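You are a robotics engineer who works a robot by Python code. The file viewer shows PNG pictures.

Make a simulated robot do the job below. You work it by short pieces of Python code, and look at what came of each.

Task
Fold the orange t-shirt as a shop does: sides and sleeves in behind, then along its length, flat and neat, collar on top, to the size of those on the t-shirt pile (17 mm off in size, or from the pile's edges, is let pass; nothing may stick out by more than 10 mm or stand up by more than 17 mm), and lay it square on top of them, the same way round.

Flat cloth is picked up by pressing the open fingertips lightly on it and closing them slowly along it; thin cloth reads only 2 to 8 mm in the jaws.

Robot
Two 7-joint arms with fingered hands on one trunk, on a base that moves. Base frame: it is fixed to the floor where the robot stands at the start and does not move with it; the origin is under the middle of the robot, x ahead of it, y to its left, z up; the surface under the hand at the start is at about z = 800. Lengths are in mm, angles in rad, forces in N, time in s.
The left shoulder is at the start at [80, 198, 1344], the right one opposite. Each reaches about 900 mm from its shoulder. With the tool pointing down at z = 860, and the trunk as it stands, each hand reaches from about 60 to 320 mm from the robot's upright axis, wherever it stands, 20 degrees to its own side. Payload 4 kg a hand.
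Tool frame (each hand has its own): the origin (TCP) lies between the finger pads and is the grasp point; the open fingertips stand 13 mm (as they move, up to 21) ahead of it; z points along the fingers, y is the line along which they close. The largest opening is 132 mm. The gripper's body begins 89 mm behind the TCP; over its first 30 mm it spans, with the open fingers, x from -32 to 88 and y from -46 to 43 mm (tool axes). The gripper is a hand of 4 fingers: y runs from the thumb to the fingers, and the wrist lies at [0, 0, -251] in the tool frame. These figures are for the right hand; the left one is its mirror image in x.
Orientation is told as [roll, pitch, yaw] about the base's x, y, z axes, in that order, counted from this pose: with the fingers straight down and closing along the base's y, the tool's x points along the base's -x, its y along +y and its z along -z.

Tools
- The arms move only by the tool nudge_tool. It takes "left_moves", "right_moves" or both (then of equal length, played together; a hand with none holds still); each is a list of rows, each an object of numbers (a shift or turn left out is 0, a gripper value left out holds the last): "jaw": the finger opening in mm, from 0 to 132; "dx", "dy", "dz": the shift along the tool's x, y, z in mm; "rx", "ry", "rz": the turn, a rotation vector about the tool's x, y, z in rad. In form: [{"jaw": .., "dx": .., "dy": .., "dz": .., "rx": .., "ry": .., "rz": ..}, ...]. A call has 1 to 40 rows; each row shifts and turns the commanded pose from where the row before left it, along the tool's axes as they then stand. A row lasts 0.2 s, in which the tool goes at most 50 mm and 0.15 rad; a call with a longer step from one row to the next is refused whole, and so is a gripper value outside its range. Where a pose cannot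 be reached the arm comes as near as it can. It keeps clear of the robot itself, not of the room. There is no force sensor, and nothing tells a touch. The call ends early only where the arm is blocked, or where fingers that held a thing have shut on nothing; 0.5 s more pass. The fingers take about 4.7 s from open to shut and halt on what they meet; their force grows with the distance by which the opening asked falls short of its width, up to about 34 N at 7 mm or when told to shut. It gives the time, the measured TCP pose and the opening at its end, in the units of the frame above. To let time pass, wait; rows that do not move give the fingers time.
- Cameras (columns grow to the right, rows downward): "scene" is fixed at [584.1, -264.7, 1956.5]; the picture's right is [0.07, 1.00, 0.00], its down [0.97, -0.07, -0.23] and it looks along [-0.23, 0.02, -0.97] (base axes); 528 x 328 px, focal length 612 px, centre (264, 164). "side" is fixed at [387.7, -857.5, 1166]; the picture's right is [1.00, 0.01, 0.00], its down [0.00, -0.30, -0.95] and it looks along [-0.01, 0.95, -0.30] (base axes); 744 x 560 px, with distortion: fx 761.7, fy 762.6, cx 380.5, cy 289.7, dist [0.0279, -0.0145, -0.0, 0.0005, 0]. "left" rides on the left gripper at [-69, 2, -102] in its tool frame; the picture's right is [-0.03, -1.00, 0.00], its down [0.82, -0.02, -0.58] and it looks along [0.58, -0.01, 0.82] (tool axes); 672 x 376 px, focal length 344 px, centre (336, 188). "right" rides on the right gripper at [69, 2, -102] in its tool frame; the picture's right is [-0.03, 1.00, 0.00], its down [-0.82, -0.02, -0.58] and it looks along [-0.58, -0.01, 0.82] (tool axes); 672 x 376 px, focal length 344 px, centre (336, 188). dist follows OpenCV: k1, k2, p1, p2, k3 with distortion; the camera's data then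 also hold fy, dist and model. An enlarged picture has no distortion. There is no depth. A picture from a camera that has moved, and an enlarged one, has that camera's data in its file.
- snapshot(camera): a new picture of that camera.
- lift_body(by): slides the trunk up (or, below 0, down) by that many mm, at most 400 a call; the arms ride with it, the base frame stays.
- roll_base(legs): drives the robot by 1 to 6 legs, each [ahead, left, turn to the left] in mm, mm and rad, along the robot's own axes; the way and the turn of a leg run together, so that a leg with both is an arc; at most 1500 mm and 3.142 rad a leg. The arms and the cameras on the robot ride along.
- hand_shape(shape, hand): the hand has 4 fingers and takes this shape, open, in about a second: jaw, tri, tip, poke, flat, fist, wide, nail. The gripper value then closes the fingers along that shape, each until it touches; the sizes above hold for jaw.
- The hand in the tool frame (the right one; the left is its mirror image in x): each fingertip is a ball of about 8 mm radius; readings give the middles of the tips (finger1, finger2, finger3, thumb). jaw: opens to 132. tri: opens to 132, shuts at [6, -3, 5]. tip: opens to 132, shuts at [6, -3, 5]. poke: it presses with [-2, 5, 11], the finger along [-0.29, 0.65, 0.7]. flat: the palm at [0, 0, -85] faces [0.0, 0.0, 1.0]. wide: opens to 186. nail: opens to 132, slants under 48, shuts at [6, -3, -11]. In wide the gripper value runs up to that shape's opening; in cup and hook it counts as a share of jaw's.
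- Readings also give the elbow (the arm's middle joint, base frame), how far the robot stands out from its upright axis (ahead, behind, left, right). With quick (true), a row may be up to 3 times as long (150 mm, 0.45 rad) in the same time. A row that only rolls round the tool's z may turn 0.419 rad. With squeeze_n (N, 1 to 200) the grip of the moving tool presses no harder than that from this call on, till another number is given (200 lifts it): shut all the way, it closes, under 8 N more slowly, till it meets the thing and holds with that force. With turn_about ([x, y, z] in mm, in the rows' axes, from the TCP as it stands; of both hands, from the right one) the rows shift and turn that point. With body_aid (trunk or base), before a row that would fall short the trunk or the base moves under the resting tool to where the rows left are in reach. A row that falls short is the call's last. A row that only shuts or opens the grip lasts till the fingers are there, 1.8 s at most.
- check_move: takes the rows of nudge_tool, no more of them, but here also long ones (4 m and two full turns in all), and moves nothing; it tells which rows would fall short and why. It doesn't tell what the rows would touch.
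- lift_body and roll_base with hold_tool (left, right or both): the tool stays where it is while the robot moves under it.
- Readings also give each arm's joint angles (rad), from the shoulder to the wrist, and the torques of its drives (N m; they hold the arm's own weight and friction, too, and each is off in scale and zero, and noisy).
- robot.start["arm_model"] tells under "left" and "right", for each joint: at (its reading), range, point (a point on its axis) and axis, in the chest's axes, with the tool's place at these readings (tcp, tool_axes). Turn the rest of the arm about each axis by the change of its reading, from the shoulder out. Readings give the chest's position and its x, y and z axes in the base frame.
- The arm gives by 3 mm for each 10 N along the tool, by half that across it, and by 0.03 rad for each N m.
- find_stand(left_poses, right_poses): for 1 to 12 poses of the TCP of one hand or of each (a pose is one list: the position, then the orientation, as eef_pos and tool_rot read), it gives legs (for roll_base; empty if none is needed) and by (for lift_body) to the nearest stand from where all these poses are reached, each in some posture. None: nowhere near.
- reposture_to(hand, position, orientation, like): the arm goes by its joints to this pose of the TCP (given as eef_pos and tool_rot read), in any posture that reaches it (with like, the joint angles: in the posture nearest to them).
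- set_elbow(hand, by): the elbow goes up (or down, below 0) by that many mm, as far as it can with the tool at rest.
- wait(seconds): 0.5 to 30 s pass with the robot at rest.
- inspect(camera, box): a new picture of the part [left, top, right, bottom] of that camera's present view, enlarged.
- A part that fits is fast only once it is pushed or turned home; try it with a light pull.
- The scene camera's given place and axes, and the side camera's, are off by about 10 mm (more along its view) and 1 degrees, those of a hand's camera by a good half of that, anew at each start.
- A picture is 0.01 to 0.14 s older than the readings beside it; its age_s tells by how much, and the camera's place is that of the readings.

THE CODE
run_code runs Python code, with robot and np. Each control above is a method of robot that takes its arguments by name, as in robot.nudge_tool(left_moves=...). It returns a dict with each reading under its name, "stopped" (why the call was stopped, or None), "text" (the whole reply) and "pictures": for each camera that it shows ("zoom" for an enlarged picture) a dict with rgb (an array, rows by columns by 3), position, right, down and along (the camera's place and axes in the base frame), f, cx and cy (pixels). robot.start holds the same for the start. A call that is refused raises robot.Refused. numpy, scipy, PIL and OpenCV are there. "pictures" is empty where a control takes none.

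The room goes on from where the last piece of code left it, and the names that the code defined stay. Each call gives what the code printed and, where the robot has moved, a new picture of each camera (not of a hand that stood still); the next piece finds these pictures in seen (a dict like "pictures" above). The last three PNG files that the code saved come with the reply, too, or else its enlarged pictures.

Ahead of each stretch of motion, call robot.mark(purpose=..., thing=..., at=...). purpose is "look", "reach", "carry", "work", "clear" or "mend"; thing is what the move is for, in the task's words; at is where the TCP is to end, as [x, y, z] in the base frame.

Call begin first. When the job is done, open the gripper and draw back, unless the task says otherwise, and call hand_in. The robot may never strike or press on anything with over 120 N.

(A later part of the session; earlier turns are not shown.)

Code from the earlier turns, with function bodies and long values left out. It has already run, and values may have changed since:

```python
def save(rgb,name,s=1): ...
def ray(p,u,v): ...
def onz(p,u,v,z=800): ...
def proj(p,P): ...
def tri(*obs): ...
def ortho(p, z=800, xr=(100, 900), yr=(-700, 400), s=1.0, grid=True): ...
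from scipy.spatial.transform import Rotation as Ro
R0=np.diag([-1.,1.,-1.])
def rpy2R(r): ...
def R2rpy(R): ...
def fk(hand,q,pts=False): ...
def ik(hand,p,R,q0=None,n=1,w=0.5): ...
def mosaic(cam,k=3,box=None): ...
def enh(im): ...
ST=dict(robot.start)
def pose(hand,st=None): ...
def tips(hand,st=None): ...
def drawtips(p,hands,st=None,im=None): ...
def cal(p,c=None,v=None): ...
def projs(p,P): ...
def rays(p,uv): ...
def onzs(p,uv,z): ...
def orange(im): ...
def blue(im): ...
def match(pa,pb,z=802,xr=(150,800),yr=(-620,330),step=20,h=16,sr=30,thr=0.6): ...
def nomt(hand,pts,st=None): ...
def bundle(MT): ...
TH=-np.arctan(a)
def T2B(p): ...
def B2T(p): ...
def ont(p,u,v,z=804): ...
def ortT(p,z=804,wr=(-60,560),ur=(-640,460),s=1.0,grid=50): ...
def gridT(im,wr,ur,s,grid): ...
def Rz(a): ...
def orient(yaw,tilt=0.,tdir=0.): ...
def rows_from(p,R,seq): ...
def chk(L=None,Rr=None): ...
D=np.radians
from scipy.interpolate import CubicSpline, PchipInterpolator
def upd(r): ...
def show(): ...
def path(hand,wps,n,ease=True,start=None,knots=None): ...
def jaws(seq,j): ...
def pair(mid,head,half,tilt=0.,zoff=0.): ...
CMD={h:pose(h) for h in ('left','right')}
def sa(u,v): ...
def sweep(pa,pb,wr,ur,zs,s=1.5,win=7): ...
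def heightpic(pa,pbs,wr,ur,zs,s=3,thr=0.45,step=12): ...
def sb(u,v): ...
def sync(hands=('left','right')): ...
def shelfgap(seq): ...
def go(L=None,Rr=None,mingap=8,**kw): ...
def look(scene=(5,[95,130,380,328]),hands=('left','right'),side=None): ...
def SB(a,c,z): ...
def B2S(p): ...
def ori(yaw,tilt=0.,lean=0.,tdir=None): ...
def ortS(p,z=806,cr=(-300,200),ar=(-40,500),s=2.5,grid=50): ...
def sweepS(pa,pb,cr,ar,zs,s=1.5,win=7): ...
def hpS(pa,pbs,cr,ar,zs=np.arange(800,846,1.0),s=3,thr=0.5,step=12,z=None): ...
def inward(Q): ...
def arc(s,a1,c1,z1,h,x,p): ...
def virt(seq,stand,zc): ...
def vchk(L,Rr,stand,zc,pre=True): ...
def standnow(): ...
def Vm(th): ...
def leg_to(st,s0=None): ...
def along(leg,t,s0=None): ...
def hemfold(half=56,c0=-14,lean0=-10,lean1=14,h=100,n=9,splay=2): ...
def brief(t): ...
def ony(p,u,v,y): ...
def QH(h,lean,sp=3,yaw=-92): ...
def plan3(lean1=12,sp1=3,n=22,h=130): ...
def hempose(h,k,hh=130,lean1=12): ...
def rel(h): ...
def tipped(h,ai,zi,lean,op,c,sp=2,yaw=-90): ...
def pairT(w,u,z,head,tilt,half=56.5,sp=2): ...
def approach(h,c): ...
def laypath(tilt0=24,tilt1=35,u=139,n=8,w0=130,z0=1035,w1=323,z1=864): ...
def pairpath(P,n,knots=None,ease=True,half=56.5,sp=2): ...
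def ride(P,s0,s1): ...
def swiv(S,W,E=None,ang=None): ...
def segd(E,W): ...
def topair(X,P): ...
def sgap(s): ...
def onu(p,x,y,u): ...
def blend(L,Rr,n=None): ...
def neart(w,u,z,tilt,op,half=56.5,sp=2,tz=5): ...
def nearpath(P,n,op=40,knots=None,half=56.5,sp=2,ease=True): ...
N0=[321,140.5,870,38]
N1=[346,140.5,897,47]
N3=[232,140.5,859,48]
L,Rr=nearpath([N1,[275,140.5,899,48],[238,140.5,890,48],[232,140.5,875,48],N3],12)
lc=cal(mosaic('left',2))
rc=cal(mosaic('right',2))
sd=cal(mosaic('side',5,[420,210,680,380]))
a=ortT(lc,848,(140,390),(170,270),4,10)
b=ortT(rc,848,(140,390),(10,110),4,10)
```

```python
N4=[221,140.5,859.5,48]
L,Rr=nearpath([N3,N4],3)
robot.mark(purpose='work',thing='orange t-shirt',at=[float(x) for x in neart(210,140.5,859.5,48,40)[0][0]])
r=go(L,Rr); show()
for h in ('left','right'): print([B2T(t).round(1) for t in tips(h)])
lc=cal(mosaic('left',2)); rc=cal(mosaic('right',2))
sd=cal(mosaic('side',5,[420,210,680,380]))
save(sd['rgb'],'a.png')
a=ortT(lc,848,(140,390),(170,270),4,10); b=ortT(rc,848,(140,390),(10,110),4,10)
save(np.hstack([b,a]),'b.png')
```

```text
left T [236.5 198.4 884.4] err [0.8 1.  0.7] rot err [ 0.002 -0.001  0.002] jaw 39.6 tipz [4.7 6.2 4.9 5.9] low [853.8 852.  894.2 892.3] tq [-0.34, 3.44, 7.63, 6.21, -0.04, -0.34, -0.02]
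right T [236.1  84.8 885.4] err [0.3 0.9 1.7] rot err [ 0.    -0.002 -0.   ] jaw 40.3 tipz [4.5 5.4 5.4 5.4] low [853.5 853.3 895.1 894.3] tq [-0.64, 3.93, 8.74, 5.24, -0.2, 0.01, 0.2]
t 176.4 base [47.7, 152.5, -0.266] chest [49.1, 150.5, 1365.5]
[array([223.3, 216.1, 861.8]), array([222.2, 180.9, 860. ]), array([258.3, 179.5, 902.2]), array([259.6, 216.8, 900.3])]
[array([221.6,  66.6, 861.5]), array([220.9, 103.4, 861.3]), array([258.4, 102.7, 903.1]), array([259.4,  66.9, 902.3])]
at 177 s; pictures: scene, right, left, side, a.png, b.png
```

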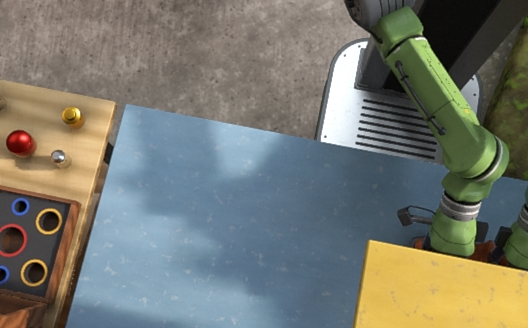

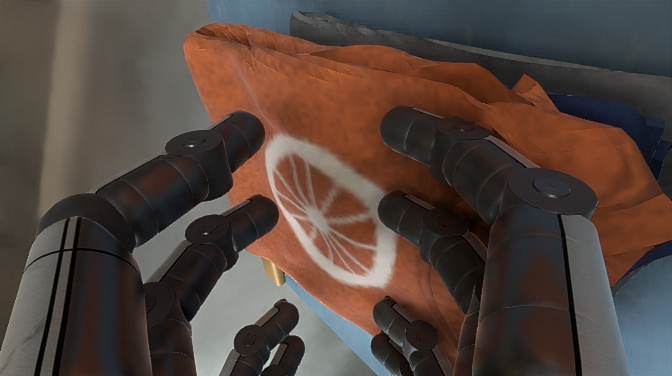

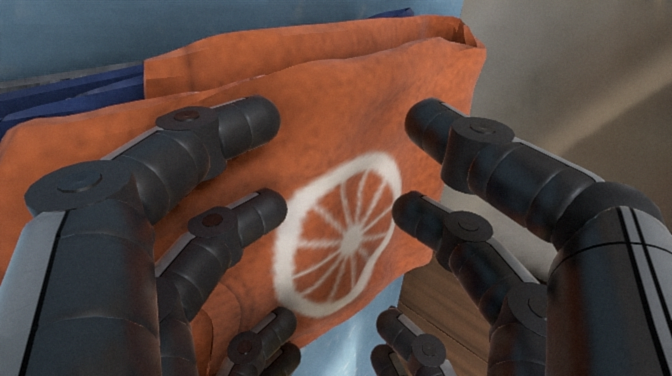

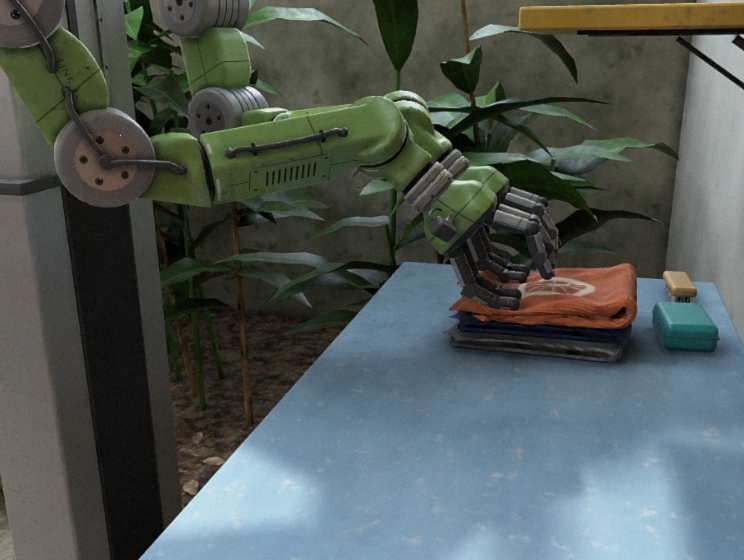

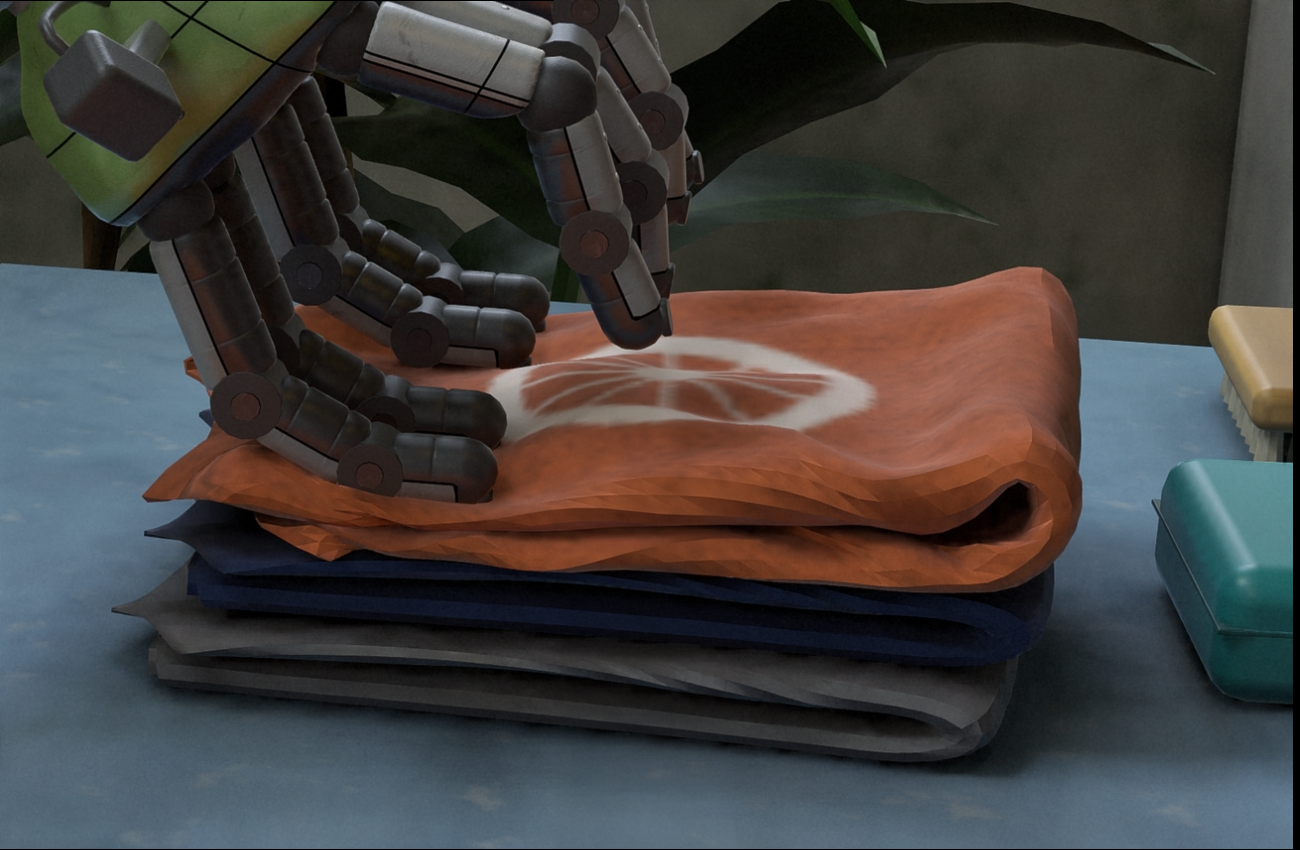

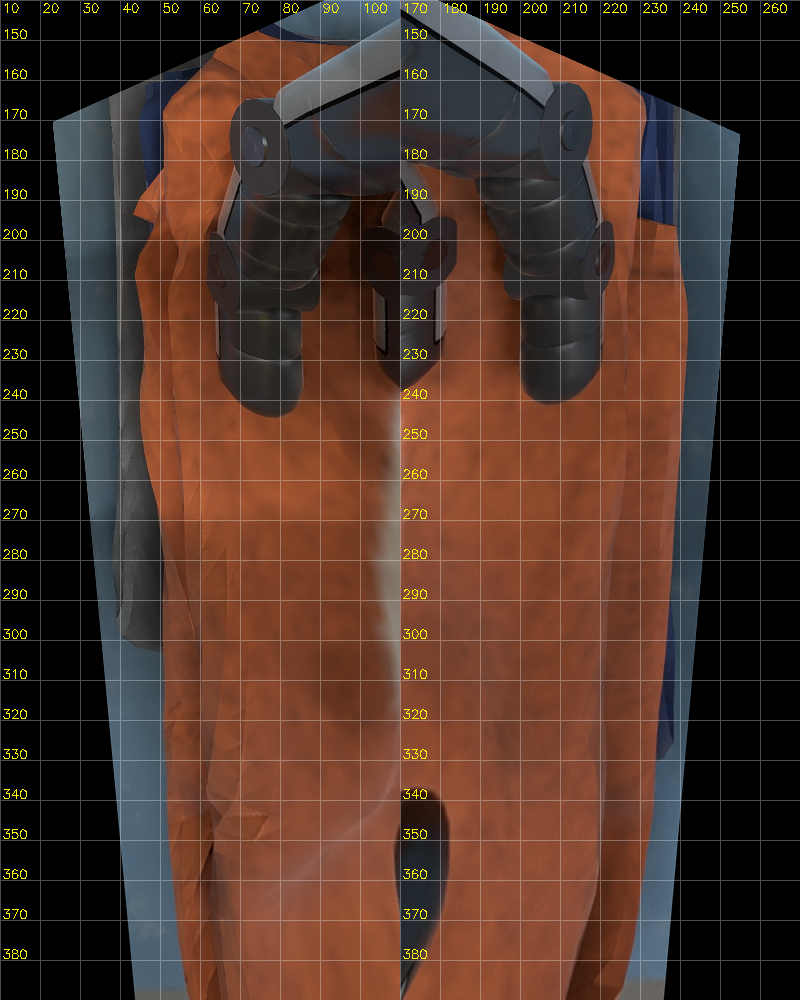

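```python
def sideQ(h,phi,th,cam='near'):
    """closing across the packet; wrist leaning outward by phi and toward the robot by th"""
    f=T2B([1,0,0])-T2B([0,0,0]); e=T2B([0,1,0])-T2B([0,0,0]); s=1 if h=='left' else -1
    yaw=(np.pi if h=='left' else 0)+(0 if cam=='near' else np.pi)
    return Ro.from_rotvec(-s*f*D(phi)).as_matrix()@Ro.from_rotvec(-e*D(th)).as_matrix()@Rz(TH+yaw)@R0
for cam in ('near','far'):
  for phi in (30,45,60):
    for th in (0,15):
        ps={h:(T2B([225,228 if h=='left' else 57,858]),sideQ(h,phi,th,cam)) for h in ('left','right')}
        Ls=path('left',[(T2B([200,225,920]),Ro.from_matrix(CMD['left'][1]).as_matrix()),(ps['left'][0]+[0,0,40],ps['left'][1]),ps['left']],20)
        Rs=path('right',[(T2B([200,55,920]),Ro.from_matrix(CMD['right'][1]).as_matrix()),(ps['right'][0]+[0,0,40],ps['right'][1]),ps['right']],20)
        print(cam,phi,th,[B2T(ps[h][0]-ps[h][1][:,2]*251).round() for h in ps],sgap(ps['left']),min(sgap(s) for s in Ls),brief(chk(Ls,Rs)['text']))
print(B2T(ST['left_elbow']),B2T(ST['right_elbow']),ST['left_joint angles'],ST['right_joint angles'])
```

```text
near 30 0 [array([ 225.,  353., 1075.]), array([ 225.,  -68., 1075.])] 38 -19 r:18, 19, 20 joint 5 at its end (1 is at the sh
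near 30 15 [array([ 160.,  349., 1068.]), array([ 160.,  -64., 1068.])] 66 32 l:16, 17, 18, 19, 20 joint 5 at its end (1 is at the sh | r:17, 18, 19, 20 joint 5 at its end (1 is at the sh
near 45 0 [array([ 225.,  405., 1035.]), array([ 225., -120., 1035.])] 78 -7 l:16, 17, 18, 19, 20 joint 5 at its end (1 is at the sh | r:15, 16, 17, 18, 19, 20 joint 3, 5 at its end (1 is at the
near 45 15 [array([ 160.,  399., 1029.]), array([ 160., -114., 1029.])] 99 39 l:12, 13, 14, 15, 16, 17, 18, 19, 20 joint 5 at its end (1 is at the sh | r:13, 14, 15, 16, 17, 18, 19, 20 joint 3, 5 at its end (1 is at the
near 60 0 [array([225., 445., 984.]), array([ 225., -160.,  984.])] 130 1 l:14, 15, 16, 17, 18, 19, 20 joint 5 at its end (1 is at the sh | r:12, 13, 14, 15, 16, 17, 18, 19, 20 joint 5 at its end (1 is at the sh
near 60 15 [array([160., 438., 979.]), array([ 160., -153.,  979.])] 146 44 l:10, 11, 12, 13, 14, 15, 16, 17, 18, 19, 20 joint 3, 5 at its end (1 is at the | r:11, 12, 13, 14, 15, 16, 17, 18, 19, 20 joint 5 at its end (1 is at the sh
far 30 0 [array([ 225.,  353., 1075.]), array([ 225.,  -68., 1075.])] 38 -2 l:6, 7, 8, 9, 10, 11, 12, 13, 14, 15, 16, 17, 18, 19, 20 joint 5 at its end (1 is at the sh | r:9, 10, 11, 12, 13, 14, 15, 16, 17, 19 joint 5 at its end (1 is at the sh
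far 30 15 [array([ 160.,  349., 1068.]), array([ 160.,  -64., 1068.])] 66 36 l:7, 8, 9, 10, 11, 12, 13, 14, 15, 16, 17, 19 joint 5 at its end (1 is at the sh | r:11, 12, 13, 14, 16, 19 joint 3, 5 at its end (1 is at the
far 45 0 [array([ 225.,  405., 1035.]), array([ 225., -120., 1035.])] 78 37 l:6, 7, 8, 9, 10, 11, 12, 13, 14, 15, 16, 17, 18, 19 joint 5 at its end (1 is at the sh | r:8, 9, 10, 11, 12, 13, 14, 15, 16, 17, 18, 19 joint 5 at its end (1 is at the sh
far 45 15 [array([ 160.,  399., 1029.]), array([ 160., -114., 1029.])] 99 65 l:6, 7, 8, 9, 10, 11, 12, 13, 14, 15, 16, 17, 20 joint 5 at its end (1 is at the sh | r:9, 10, 11, 12, 13, 14, 15, 16, 17, 19 joint 5 at its end (1 is at the sh
far 60 0 [array([225., 445., 984.]), array([ 225., -160.,  984.])] 130 86 l:6, 7, 8, 9, 10, 11, 12, 13, 14, 15, 16, 17, 18, 20 joint 5 at its end (1 is at the sh | r:8, 9, 10, 11, 12, 13, 14, 15, 16, 17, 20 joint 5 at its end (1 is at the sh
far 60 15 [array([160., 438., 979.]), array([ 160., -153.,  979.])] 146 109 l:6, 7, 8, 9, 10, 11, 12, 13, 14, 15, 16, 17 joint 5 at its end (1 is at the sh | r:9, 10, 11, 12, 13, 14, 15, 16, 17 joint 5 at its end (1 is at the sh
[-247.16353829  288.88751494 1050.        ] [-195.83141815 -111.46359776 1050.        ] [-0.272, -0.494, 0.487, 1.705, 2.641, 1.035, 0.049] [-0.654, -0.346, 0.545, 1.503, 2.292, 1.201, 0.426]
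at 179 s; pictures: scene, side
```

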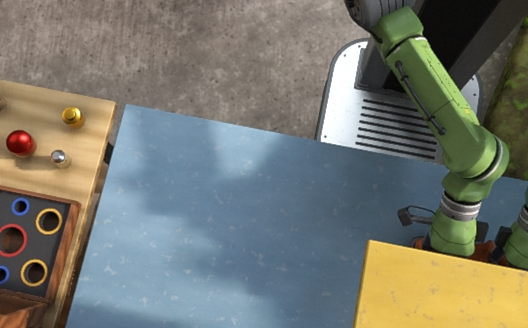

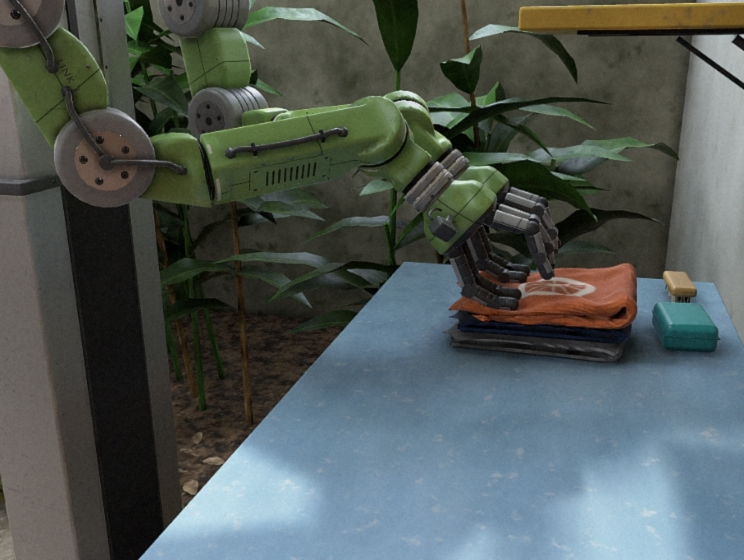

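```python
from scipy.optimize import least_squares
AM=robot.start['arm_model']
def fk(h,q,chest=None,axes=None,full=False):
    m=AM[h]; T=np.eye(4); pts=[]
    for at,pt,ax,qi in zip(m['at'],m['point'],m['axis'],q):
        pts.append((T@np.r_[pt,1])[:3])
        Rm=Ro.from_rotvec(np.array(ax)/np.linalg.norm(ax)*(qi-at)).as_matrix(); A=np.eye(4); A[:3,:3]=Rm; A[:3,3]=np.array(pt)-Rm@np.array(pt); T=T@A
    C=np.array(ST['chest axes']).T if axes is None else axes; c=np.array(ST['chest position']) if chest is None else chest
    p=c+C@(T@np.r_[m['tcp'],1])[:3]; Q=C@T[:3,:3]@np.array(m['tool_axes']).T
    return (p,Q,[c+C@x for x in pts]) if full else (p,Q)
for h in ('left','right'):
    p,Q,pts=fk(h,ST[h+'_joint angles'],full=True); print((p-pose(h)[0]).round(1),Ro.from_matrix(Q@pose(h)[1].T).magnitude(),B2T(pts[3]).round(),AM[h]['range'])
def ik(h,p,Q,q3,q0,chest=None):
    def f(x):
        q=np.r_[x[:2],q3,x[2:]]; a,B=fk(h,q,chest); return np.r_[(a-p)/200,Ro.from_matrix(B@Q.T).as_rotvec()]
    s=least_squares(f,np.r_[q0[:2],q0[3:]]); return np.r_[s.x[:2],q3,s.x[2:]],s.cost
for phi in (20,30,45):
  for th in (0,15):
    for h in ('left','right'):
        p=T2B([225,228 if h=='left' else 57,858]); Q=sideQ(h,phi,th)
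        out=[]
        for q3 in (0.5,1.0,1.5):
            q0=np.array(ST[h+'_joint angles']); q0[5]=1.7
            q,c=ik(h,p,Q,q3,q0); out.append((q.round(2).tolist(),B2T(fk(h,q,full=True)[2][3]).round().tolist()) if c<1e-8 else None)
        print(phi,th,h,out)
```

```text
[-1.3  1.2  0.1] 0.0006861470646941407 [-247.  290. 1049.] [[-1.8675, 1.8675], [-1.15192, 2.16421], [-0.45379, 1.65806], [0.03491, 2.56563], [-2.86234, 2.86234], [-2.86234, 2.86234], [-3.00197, 3.00197]]
[-0.5  0.6  1.6] 0.002641153668365933 [-196. -110. 1050.] [[-1.8675, 1.8675], [-1.15192, 2.16421], [-0.45379, 1.65806], [0.03491, 2.56563], [-2.86234, 2.86234], [-2.86234, 2.86234], [-3.00197, 3.00197]]
20 0 left [([0.09, 0.04, 0.5, 1.22, 2.71, 2.22, 0.77], [-80.0, 289.0, 1072.0]), ([0.09, -0.15, 1.0, 0.77, 2.82, 2.02, 0.84], [-80.0, 289.0, 1115.0]), ([0.09, -0.19, 1.5, 0.05, 2.98, 1.68, 0.91], [-65.0, 290.0, 1192.0])]
20 0 right [([-0.2, 0.07, 0.5, 1.18, 2.8, 2.05, 1.13], [-76.0, -90.0, 1076.0]), ([-0.2, -0.12, 1.0, 0.72, 2.9, 1.86, 1.18], [-75.0, -90.0, 1120.0]), ([-0.2, -0.12, 1.5, -0.05, 3.06, 1.51, 1.23], [-57.0, -86.0, 1203.0])]
20 15 left [([0.09, -0.17, 0.5, 1.47, 2.9, 1.88, 0.96], [-144.0, 284.0, 1053.0]), ([0.09, -0.4, 1.0, 1.07, 2.98, 1.72, 0.99], [-146.0, 283.0, 1092.0]), ([0.09, -0.57, 1.5, 0.54, 3.09, 1.48, 1.02], [-139.0, 284.0, 1153.0])]
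20 15 right [([-0.25, -0.14, 0.5, 1.43, 2.87, 1.74, 1.34], [-137.0, -100.0, 1055.0]), ([-0.25, -0.36, 1.0, 1.02, 2.95, 1.57, 1.37], [-138.0, -100.0, 1095.0]), ([-0.25, -0.51, 1.5, 0.47, 3.06, 1.32, 1.41], [-130.0, -98.0, 1157.0])]
30 0 left [([0.18, 0.06, 0.5, 1.14, 2.89, 2.2, 0.7], [-78.0, 300.0, 1074.0]), ([0.18, -0.12, 1.0, 0.67, 2.99, 2.0, 0.74], [-74.0, 301.0, 1119.0]), ([0.18, -0.07, 1.5, -0.2, 3.18, 1.63, 0.76], [-47.0, 306.0, 1211.0])]
30 0 right [([-0.11, 0.05, 0.5, 1.15, 3.01, 1.99, 1.07], [-80.0, -103.0, 1073.0]), ([-0.11, -0.13, 1.0, 0.68, 3.1, 1.81, 1.09], [-77.0, -103.0, 1118.0]), ([-0.11, -0.1, 1.5, -0.14, 3.27, 1.47, 1.08], [-52.0, -100.0, 1205.0])]
30 15 left [([0.2, -0.16, 0.5, 1.39, 3.09, 1.88, 0.89], [-141.0, 291.0, 1054.0]), ([0.2, -0.38, 1.0, 0.98, 3.17, 1.73, 0.89], [-140.0, 291.0, 1094.0]), ([0.2, -0.52, 1.5, 0.41, 3.29, 1.5, 0.87], [-129.0, 293.0, 1156.0])]
30 15 right [([-0.14, -0.16, 0.5, 1.4, 3.11, 1.66, 1.28], [-144.0, -108.0, 1054.0]), ([-0.14, -0.39, 1.0, 0.99, 3.18, 1.51, 1.28], [-143.0, -108.0, 1094.0]), ([-0.14, -0.53, 1.5, 0.43, 3.31, 1.28, 1.25], [-132.0, -106.0, 1156.0])]
45 0 left [([0.29, 0.11, 0.5, 0.93, 3.14, 2.18, 0.58], [-66.0, 319.0, 1082.0]), ([0.29, -0.02, 1.0, 0.38, 3.23, 1.98, 0.57], [-54.0, 323.0, 1135.0]), None]
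45 0 right [([0.01, 0.04, 0.5, 1.02, 3.31, 1.92, 0.94], [-80.0, -118.0, 1073.0]), ([0.01, -0.11, 1.0, 0.51, 3.39, 1.76, 0.9], [-70.0, -118.0, 1122.0]), None]
45 15 left [([0.32, -0.11, 0.5, 1.21, 3.35, 1.9, 0.76], [-130.0, 303.0, 1057.0]), ([0.32, -0.3, 1.0, 0.76, 3.42, 1.77, 0.72], [-124.0, 305.0, 1099.0]), ([0.32, -0.34, 1.5, 0.04, 3.55, 1.54, 0.62], [-98.0, 314.0, 1173.0])]
45 15 right [([-0.01, -0.17, 0.5, 1.29, 3.45, 1.59, 1.13], [-146.0, -117.0, 1053.0]), ([-0.01, -0.38, 1.0, 0.86, 3.52, 1.47, 1.08], [-140.0, -116.0, 1094.0]), ([-0.01, -0.47, 1.5, 0.21, 3.67, 1.28, 0.96], [-118.0, -116.0, 1161.0])]
at 179 s; pictures: none, as the robot has not moved
```

```python
N5=[303,140.5,862,47]; N6=[326,140.5,862,47]
La,Ra=nearpath([N4,[226,140.5,878,48],[255,140.5,888,48],[292,140.5,882,47],[301,140.5,870,47],N5],11)
Lb,Rb=nearpath([N5,N6],6)
print([sgap(s) for s in La+Lb])
robot.mark(purpose='work',thing='orange t-shirt',at=[float(x) for x in Lb[-1][0]])
r=go(La+Lb,Ra+Rb); show()
for h in ('left','right'): print([B2T(t).round(1) for t in tips(h)])
lc=cal(mosaic('left',2)); rc=cal(mosaic('right',2))
sd=cal(mosaic('side',5,[420,210,680,380]))
save(sd['rgb'],'a.png'); save(lc['rgb'],'b.png'); save(rc['rgb'],'c.png')
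```

```text
[154, 148, 141, 128, 115, 104, 92, 84, 83, 86, 90, 88, 86, 83, 80, 78, 76]
left T [341.3 198.6 886.8] err [0.3 1.4 0.9] rot err [-0.001  0.004  0.001] jaw 40.0 tipz [4.7 5.  4.9 5.9] low [854.2 855.4 896.2 894.1] tq [-0.12, 9.56, 11.14, 7.03, -0.05, -0.77, -0.04]
right T [341.1  84.8 887.4] err [-0.1  1.1  1.5] rot err [-0.001 -0.001 -0.002] jaw 40.0 tipz [5.7 5.4 5.4 5.4] low [854.  855.6 896.7 895.9] tq [-0.07, 9.74, 11.89, 6.16, -0.46, -0.6, 0.17]
t 182.9 base [47.7, 152.5, -0.266] chest [50.1, 150.3, 1365.5]
[array([325.6, 216.5, 862.2]), array([325.3, 180.1, 863.4]), array([363.5, 179.8, 904.2]), array([364.7, 217.1, 902.1])]
[array([326.1,  67. , 862. ]), array([325.4, 103.4, 863.6]), array([363.7, 102.8, 904.7]), array([364.6,  66.9, 903.9])]
at 184 s; pictures: scene, right, left, side, a.png, b.png, c.png
```

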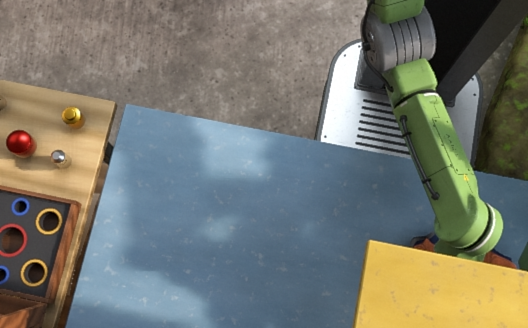

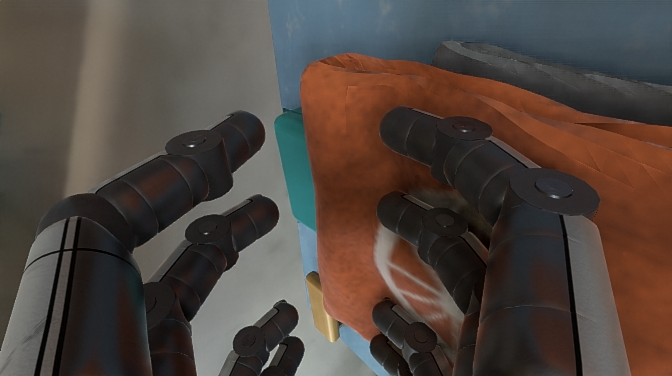

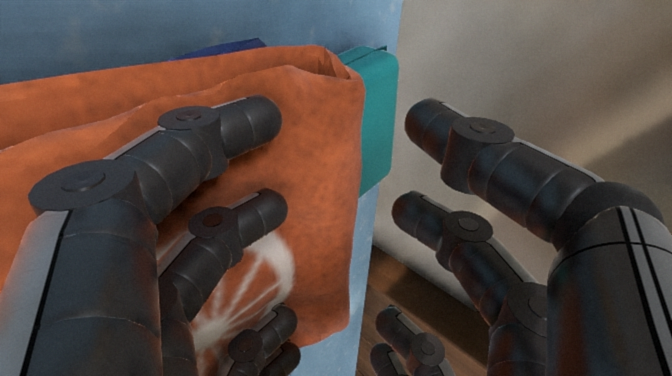

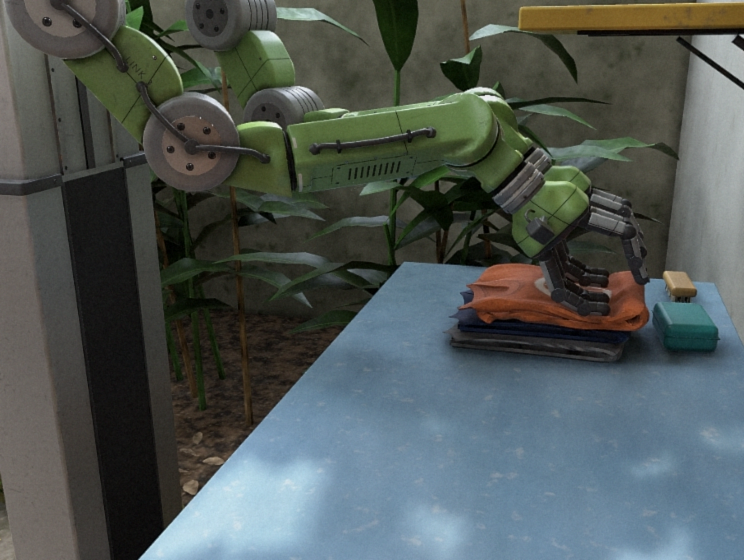

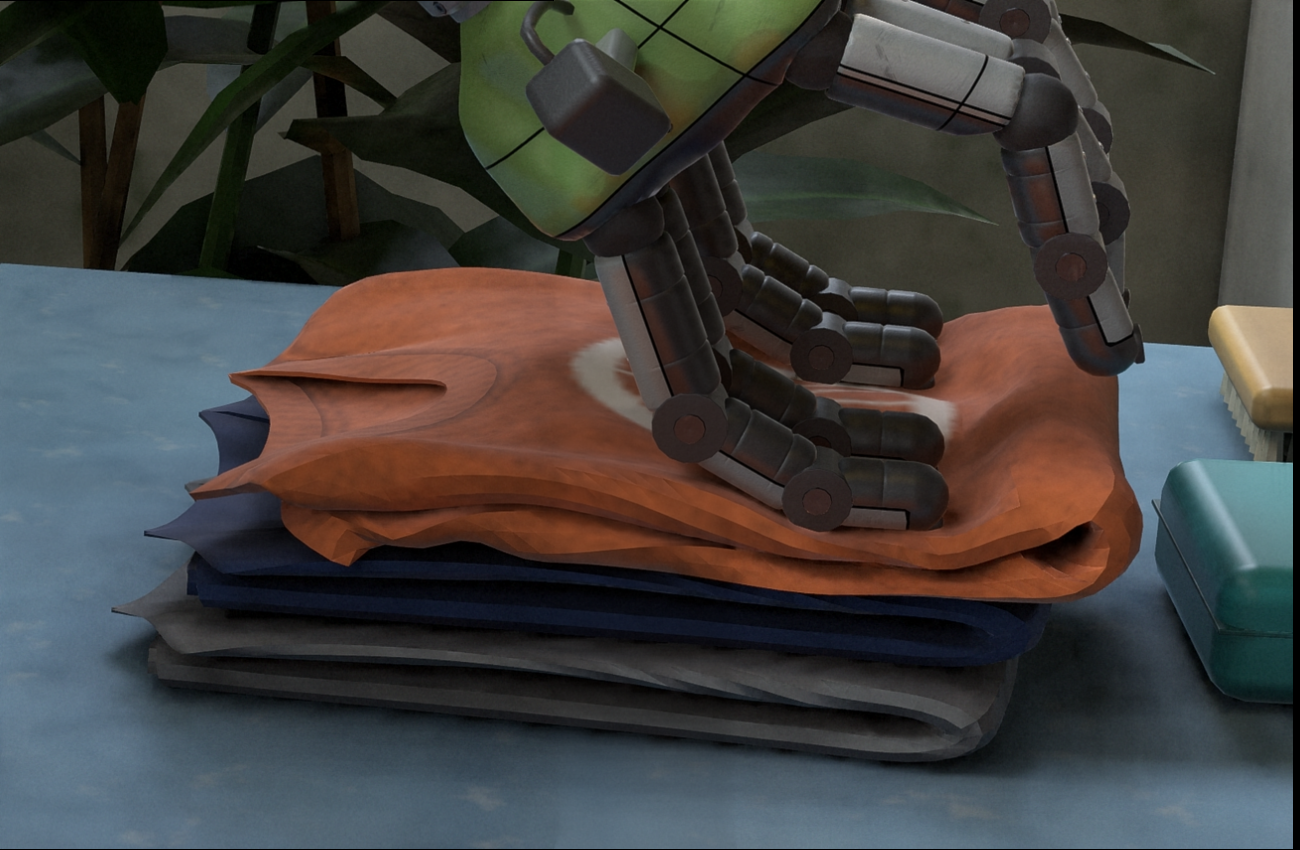

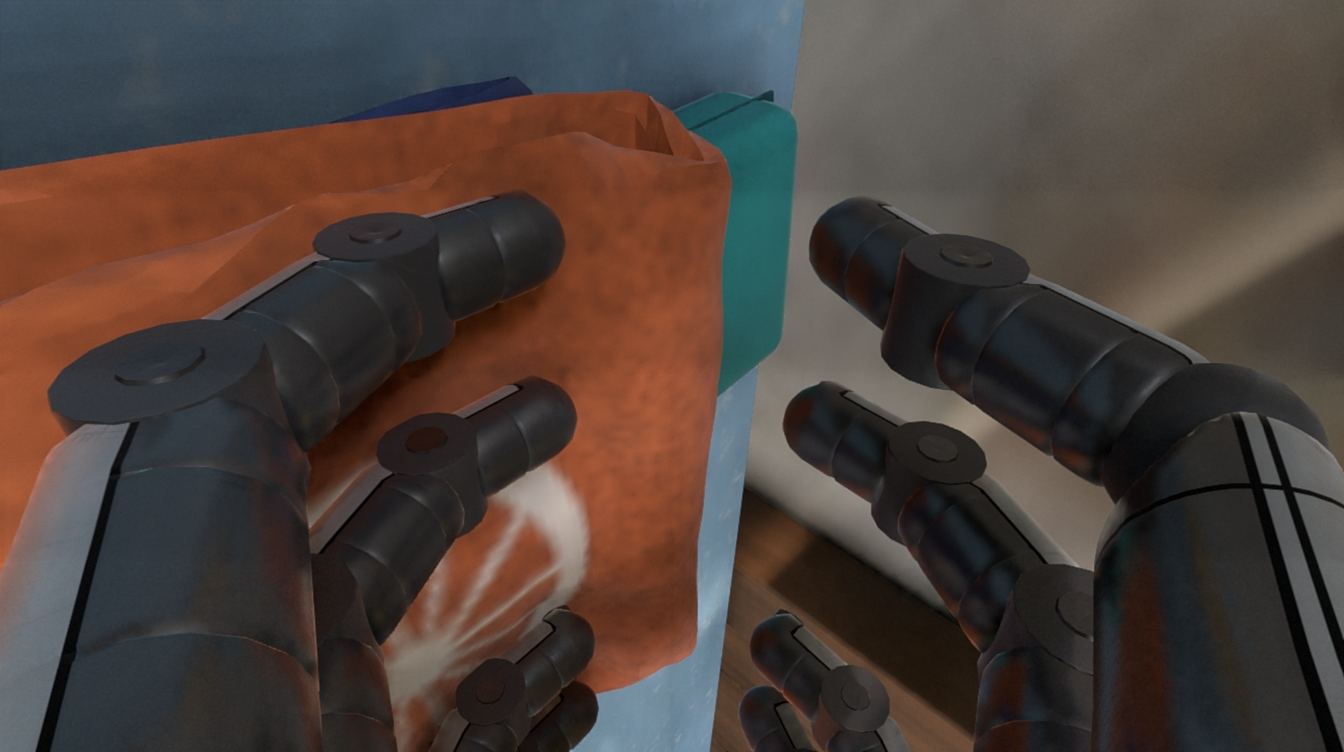

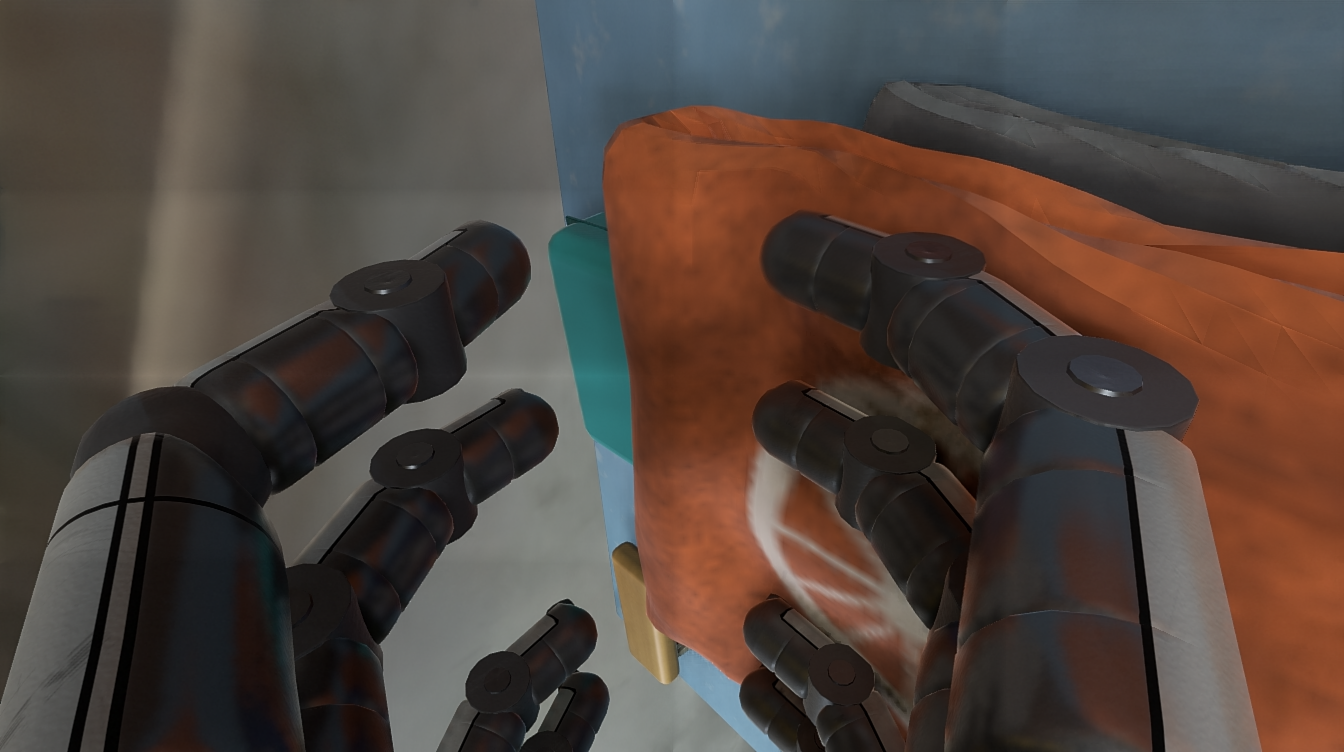

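```python
for nm,x,y,u in [('neck tip R',190,495,76),('neck tip L',229,376,182),('shoulder R',278,495,55),('hem R',283,520,56),('hem R low',347,565,46),('apex',1142,525,56),('apex far',1118,400,190),('nose top',1090,450,64),('far top',1030,306,222),('silh',450,268,210),('R edge top',450,460,62)]:
    print(nm,onu(sd,x,y,u))
a=ortT(lc,855,(260,400),(150,270),4,10); b=ortT(rc,855,(260,400),(10,130),4,10)
save(np.hstack([b,a]),'a.png'); print(B2T(lc['position']),B2T(rc['position']))
sc=cal(mosaic('scene',5,[400,200,528,290])); save(ortT(sc,845,(110,200),(20,260),5,10),'b.png')
```

```text
neck tip R [153.3  76.  844.9]
neck tip L [145.6 182.  842.6]
shoulder R [178.2  55.  854.3]
hem R [179.5  56.  847.7]
hem R low [196.6  46.  841.3]
apex [375.5  56.  864.2]
apex far [377.7 190.  852. ]
nose top [363.2  64.  878.6]
far top [355.3 222.  866.6]
silh [201.6 210.  869.7]
R edge top [218.3  62.  864.4]
[267.18919462 267.67932286 949.81904129] [264.21545813   9.37159329 952.89805683]
at 186 s; pictures: a.png, b.png
```

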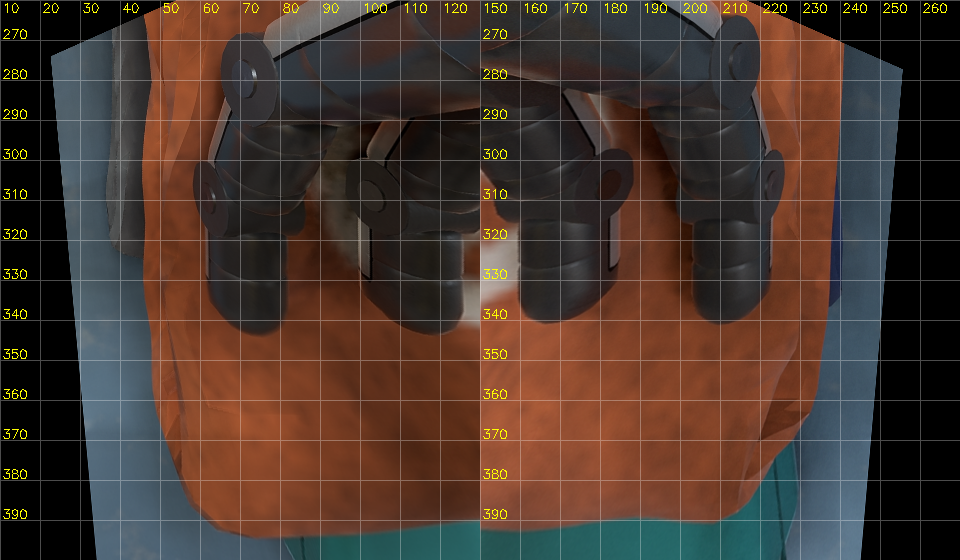

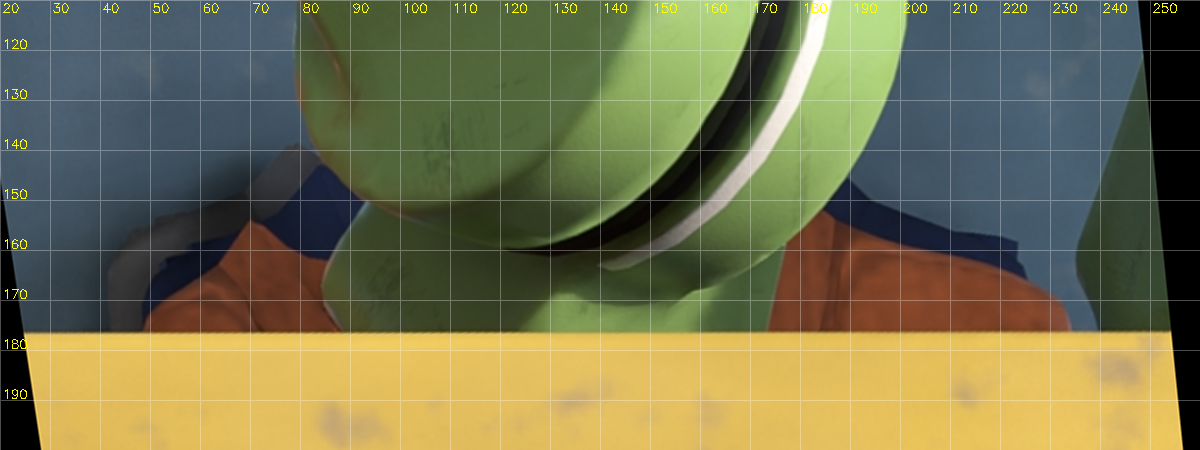

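```python
def sidepose(h,w,ui,zi,phi,th,op,tz=5):
    """pose with the middle of the inner fingertips at (w,ui,zi)"""
    Q=sideQ(h,phi,th); e=T2B([0,1,0])-T2B([0,0,0]); s=1 if h=='left' else -1
    yo=Q[:,1]*np.sign(Q[:,1]@e*s)      # along the closing line, outward
    return (T2B([w,ui,zi])+yo*(op/2+8)-Q[:,2]*tz,Q)
UI={'left':214,'right':70}
A={}
for h,dw in (('left',10),('right',2)):
    i=0 if h=='left' else 1
    d1=neart(326+dw,140.5,862.5,47,40)[i]
    up=neart(326+dw,140.5,890,48,40)[i]
    s=1 if h=='left' else -1
    mid=(T2B([270,140.5+s*80,925]),Ro.from_matrix([up[1],sideQ(h,8,38)]).mean().as_matrix())
    hv0=sidepose(h,222,UI[h]+s*4,900,10,25,28)
    hv=sidepose(h,223,UI[h],884,15,15,28)
    g=sidepose(h,223,UI[h],860,18,7,28)
    a=path(h,[d1],3); b=path(h,[up,mid,hv0,hv],20,start=d1); c=path(h,[g],5,start=hv)
    A[h]=(a,b,c)
    print(h,[sgap(x) for x in a+b+c])
go(sum(A['left'],[]),sum(A['right'],[]),dry=True)
for h in A:
    for x in (A[h][1][-1],A[h][2][-1]):
        q0=np.array(ST[h+'_joint angles']); q0[6]=1
        print(h,[ik(h,x[0],x[1],q3,q0)[0].round(2).tolist() for q3 in (0.2,0.6)])
print(ST['left_joint angles'],ST['right_joint angles'])
```

```text
left [75, 72, 71, 61, 52, 49, 48, 50, 55, 63, 72, 81, 83, 82, 81, 79, 78, 76, 72, 68, 54, 42, 33, 31, 28, 26, 26, 27]
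right [76, 75, 75, 65, 57, 54, 53, 54, 59, 66, 74, 81, 83, 81, 80, 79, 78, 75, 72, 68, 54, 42, 33, 31, 28, 26, 26, 27]
shelf gap 16
shelf gap 16
left_moves 28 16.6 0.132
right_moves 28 15.1 0.132
every row is in reach
left [[0.06, -0.01, 0.2, 1.76, 2.7, 2.08, 0.91], [0.06, -0.22, 0.6, 1.5, 2.75, 1.99, 0.94]]
left [[0.09, 0.08, 0.2, 1.57, 2.71, 2.16, 0.82], [0.09, -0.11, 0.6, 1.3, 2.77, 2.06, 0.86]]
right [[-0.28, 0.03, 0.2, 1.71, 2.67, 1.96, 1.27], [-0.28, -0.18, 0.6, 1.45, 2.72, 1.87, 1.31]]
right [[-0.22, 0.1, 0.2, 1.54, 2.75, 2.01, 1.19], [-0.22, -0.09, 0.6, 1.26, 2.8, 1.92, 1.22]]
[-0.19, -0.155, 0.468, 1.403, 2.723, 1.061, -0.068] [-0.497, -0.028, 0.485, 1.218, 2.436, 1.107, 0.295]
at 188 s; pictures: scene, side
```

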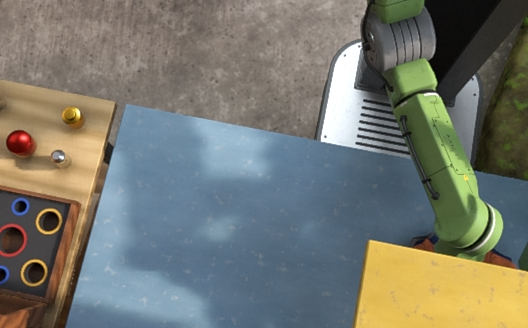

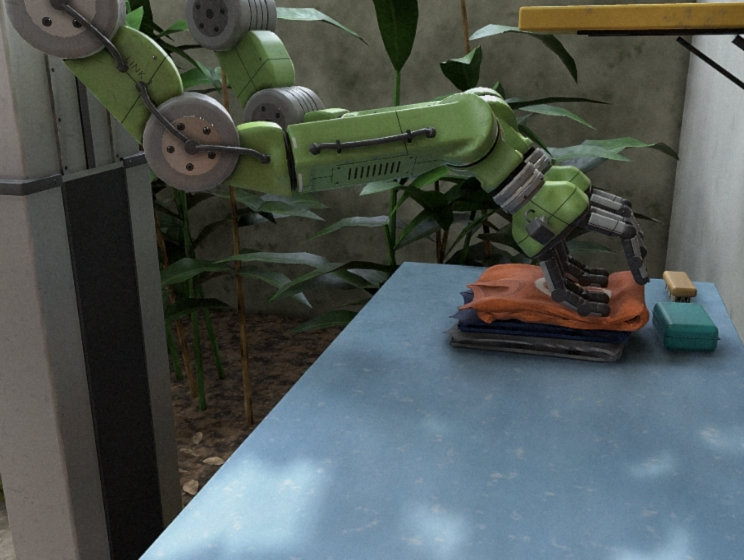

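```python
def lowtips(x,op):
    P=np.array([[sx*18,sy*(op/2+8),5] for sx in(1,-1) for sy in (1,-1)]); return np.array([B2T(x[0]+x[1]@p) for p in P])
A={}; HV={}
for h,dw in (('left',10),('right',2)):
    i=0 if h=='left' else 1; s=1 if h=='left' else -1
    d1=neart(326+dw,140.5,862.5,47,40)[i]
    up=neart(326+dw-2,140.5,894,48,40)[i]
    mid=(T2B([275,140.5+s*80,930]),Ro.from_matrix([up[1],sideQ(h,8,38)]).mean().as_matrix())
    hv0=sidepose(h,224,UI[h]+s*3,906,10,27,28)
    hv=sidepose(h,223,UI[h],888,15,17,28); HV[h]=hv
    a=path(h,[d1],3); b=path(h,[up,mid,hv0,hv],20,start=d1)
    A[h]=(a,jaws(b,[40]*6+[28]*14))
    print(h,[sgap(x) for x in b],[round(lowtips(x,x[2])[:,2].min()-8) for x in A[h][1]])
robot.mark(purpose='work',thing='orange t-shirt',at=[float(x) for x in A['left'][0][-1][0]])
r=go(A['left'][0],A['right'][0])
robot.mark(purpose='mend',thing='orange t-shirt',at=[float(x) for x in HV['left'][0]])
r=go(A['left'][1],A['right'][1]); show()
print(ST['left_joint angles'],ST['right_joint angles'])
for h in ('left','right'): print([B2T(t).round(1) for t in tips(h)])
lc=cal(mosaic('left',2)); rc=cal(mosaic('right',2))
sd=cal(mosaic('side',5,[420,210,680,380]))
save(sd['rgb'],'a.png'); save(lc['rgb'],'b.png'); save(rc['rgb'],'c.png')
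```

```text
left [61, 51, 48, 47, 48, 52, 58, 66, 74, 77, 77, 77, 78, 78, 77, 76, 73, 60, 48, 39] [868, 883, 887, 889, 890, 892, 897, 898, 899, 900, 900, 900, 899, 897, 894, 888, 883, 877, 870, 864]
right [65, 56, 54, 52, 53, 56, 61, 68, 74, 77, 77, 78, 78, 79, 78, 76, 73, 60, 48, 39] [868, 883, 887, 889, 890, 892, 897, 898, 899, 900, 900, 900, 899, 897, 894, 888, 883, 877, 870, 864]
left T [221.7 237.6 887.3] err [0.4 1.1 0.4] rot err [-0.001 -0.003  0.001] jaw 28.1 tipz [5.6 4.8 4.8 5. ] low [874.7 885.5 874.2 863.6] tq [-0.6, 8.41, 11.03, 6.72, 0.28, -0.13, 0.06]
right T [221.   49.6 887.9] err [0.  2.1 1. ] rot err [ 0.003 -0.001  0.002] jaw 28.8 tipz [4.5 5.  4.5 4.9] low [876.3 886.3 875.  864.5] tq [-0.37, 7.51, 11.16, 6.06, 0.01, -0.14, 0.24]
t 193.5 base [47.7, 152.5, -0.266] chest [50.1, 150.3, 1365.5]
[0.066, -0.258, 0.614, 1.534, 2.78, 1.944, 0.96] [-0.291, -0.194, 0.585, 1.499, 2.716, 1.847, 1.335]
[array([205.9, 213.3, 882.7]), array([239.8, 217. , 893.5]), array([239.9, 259.1, 882.2]), array([205.1, 256.1, 871.6])]
[array([205.2,  72.7, 884.3]), array([240.3,  70.6, 894.3]), array([240. ,  27.3, 883. ]), array([205.5,  30.5, 872.5])]
at 193 s; pictures: scene, right, left, side, a.png, b.png, c.png
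```

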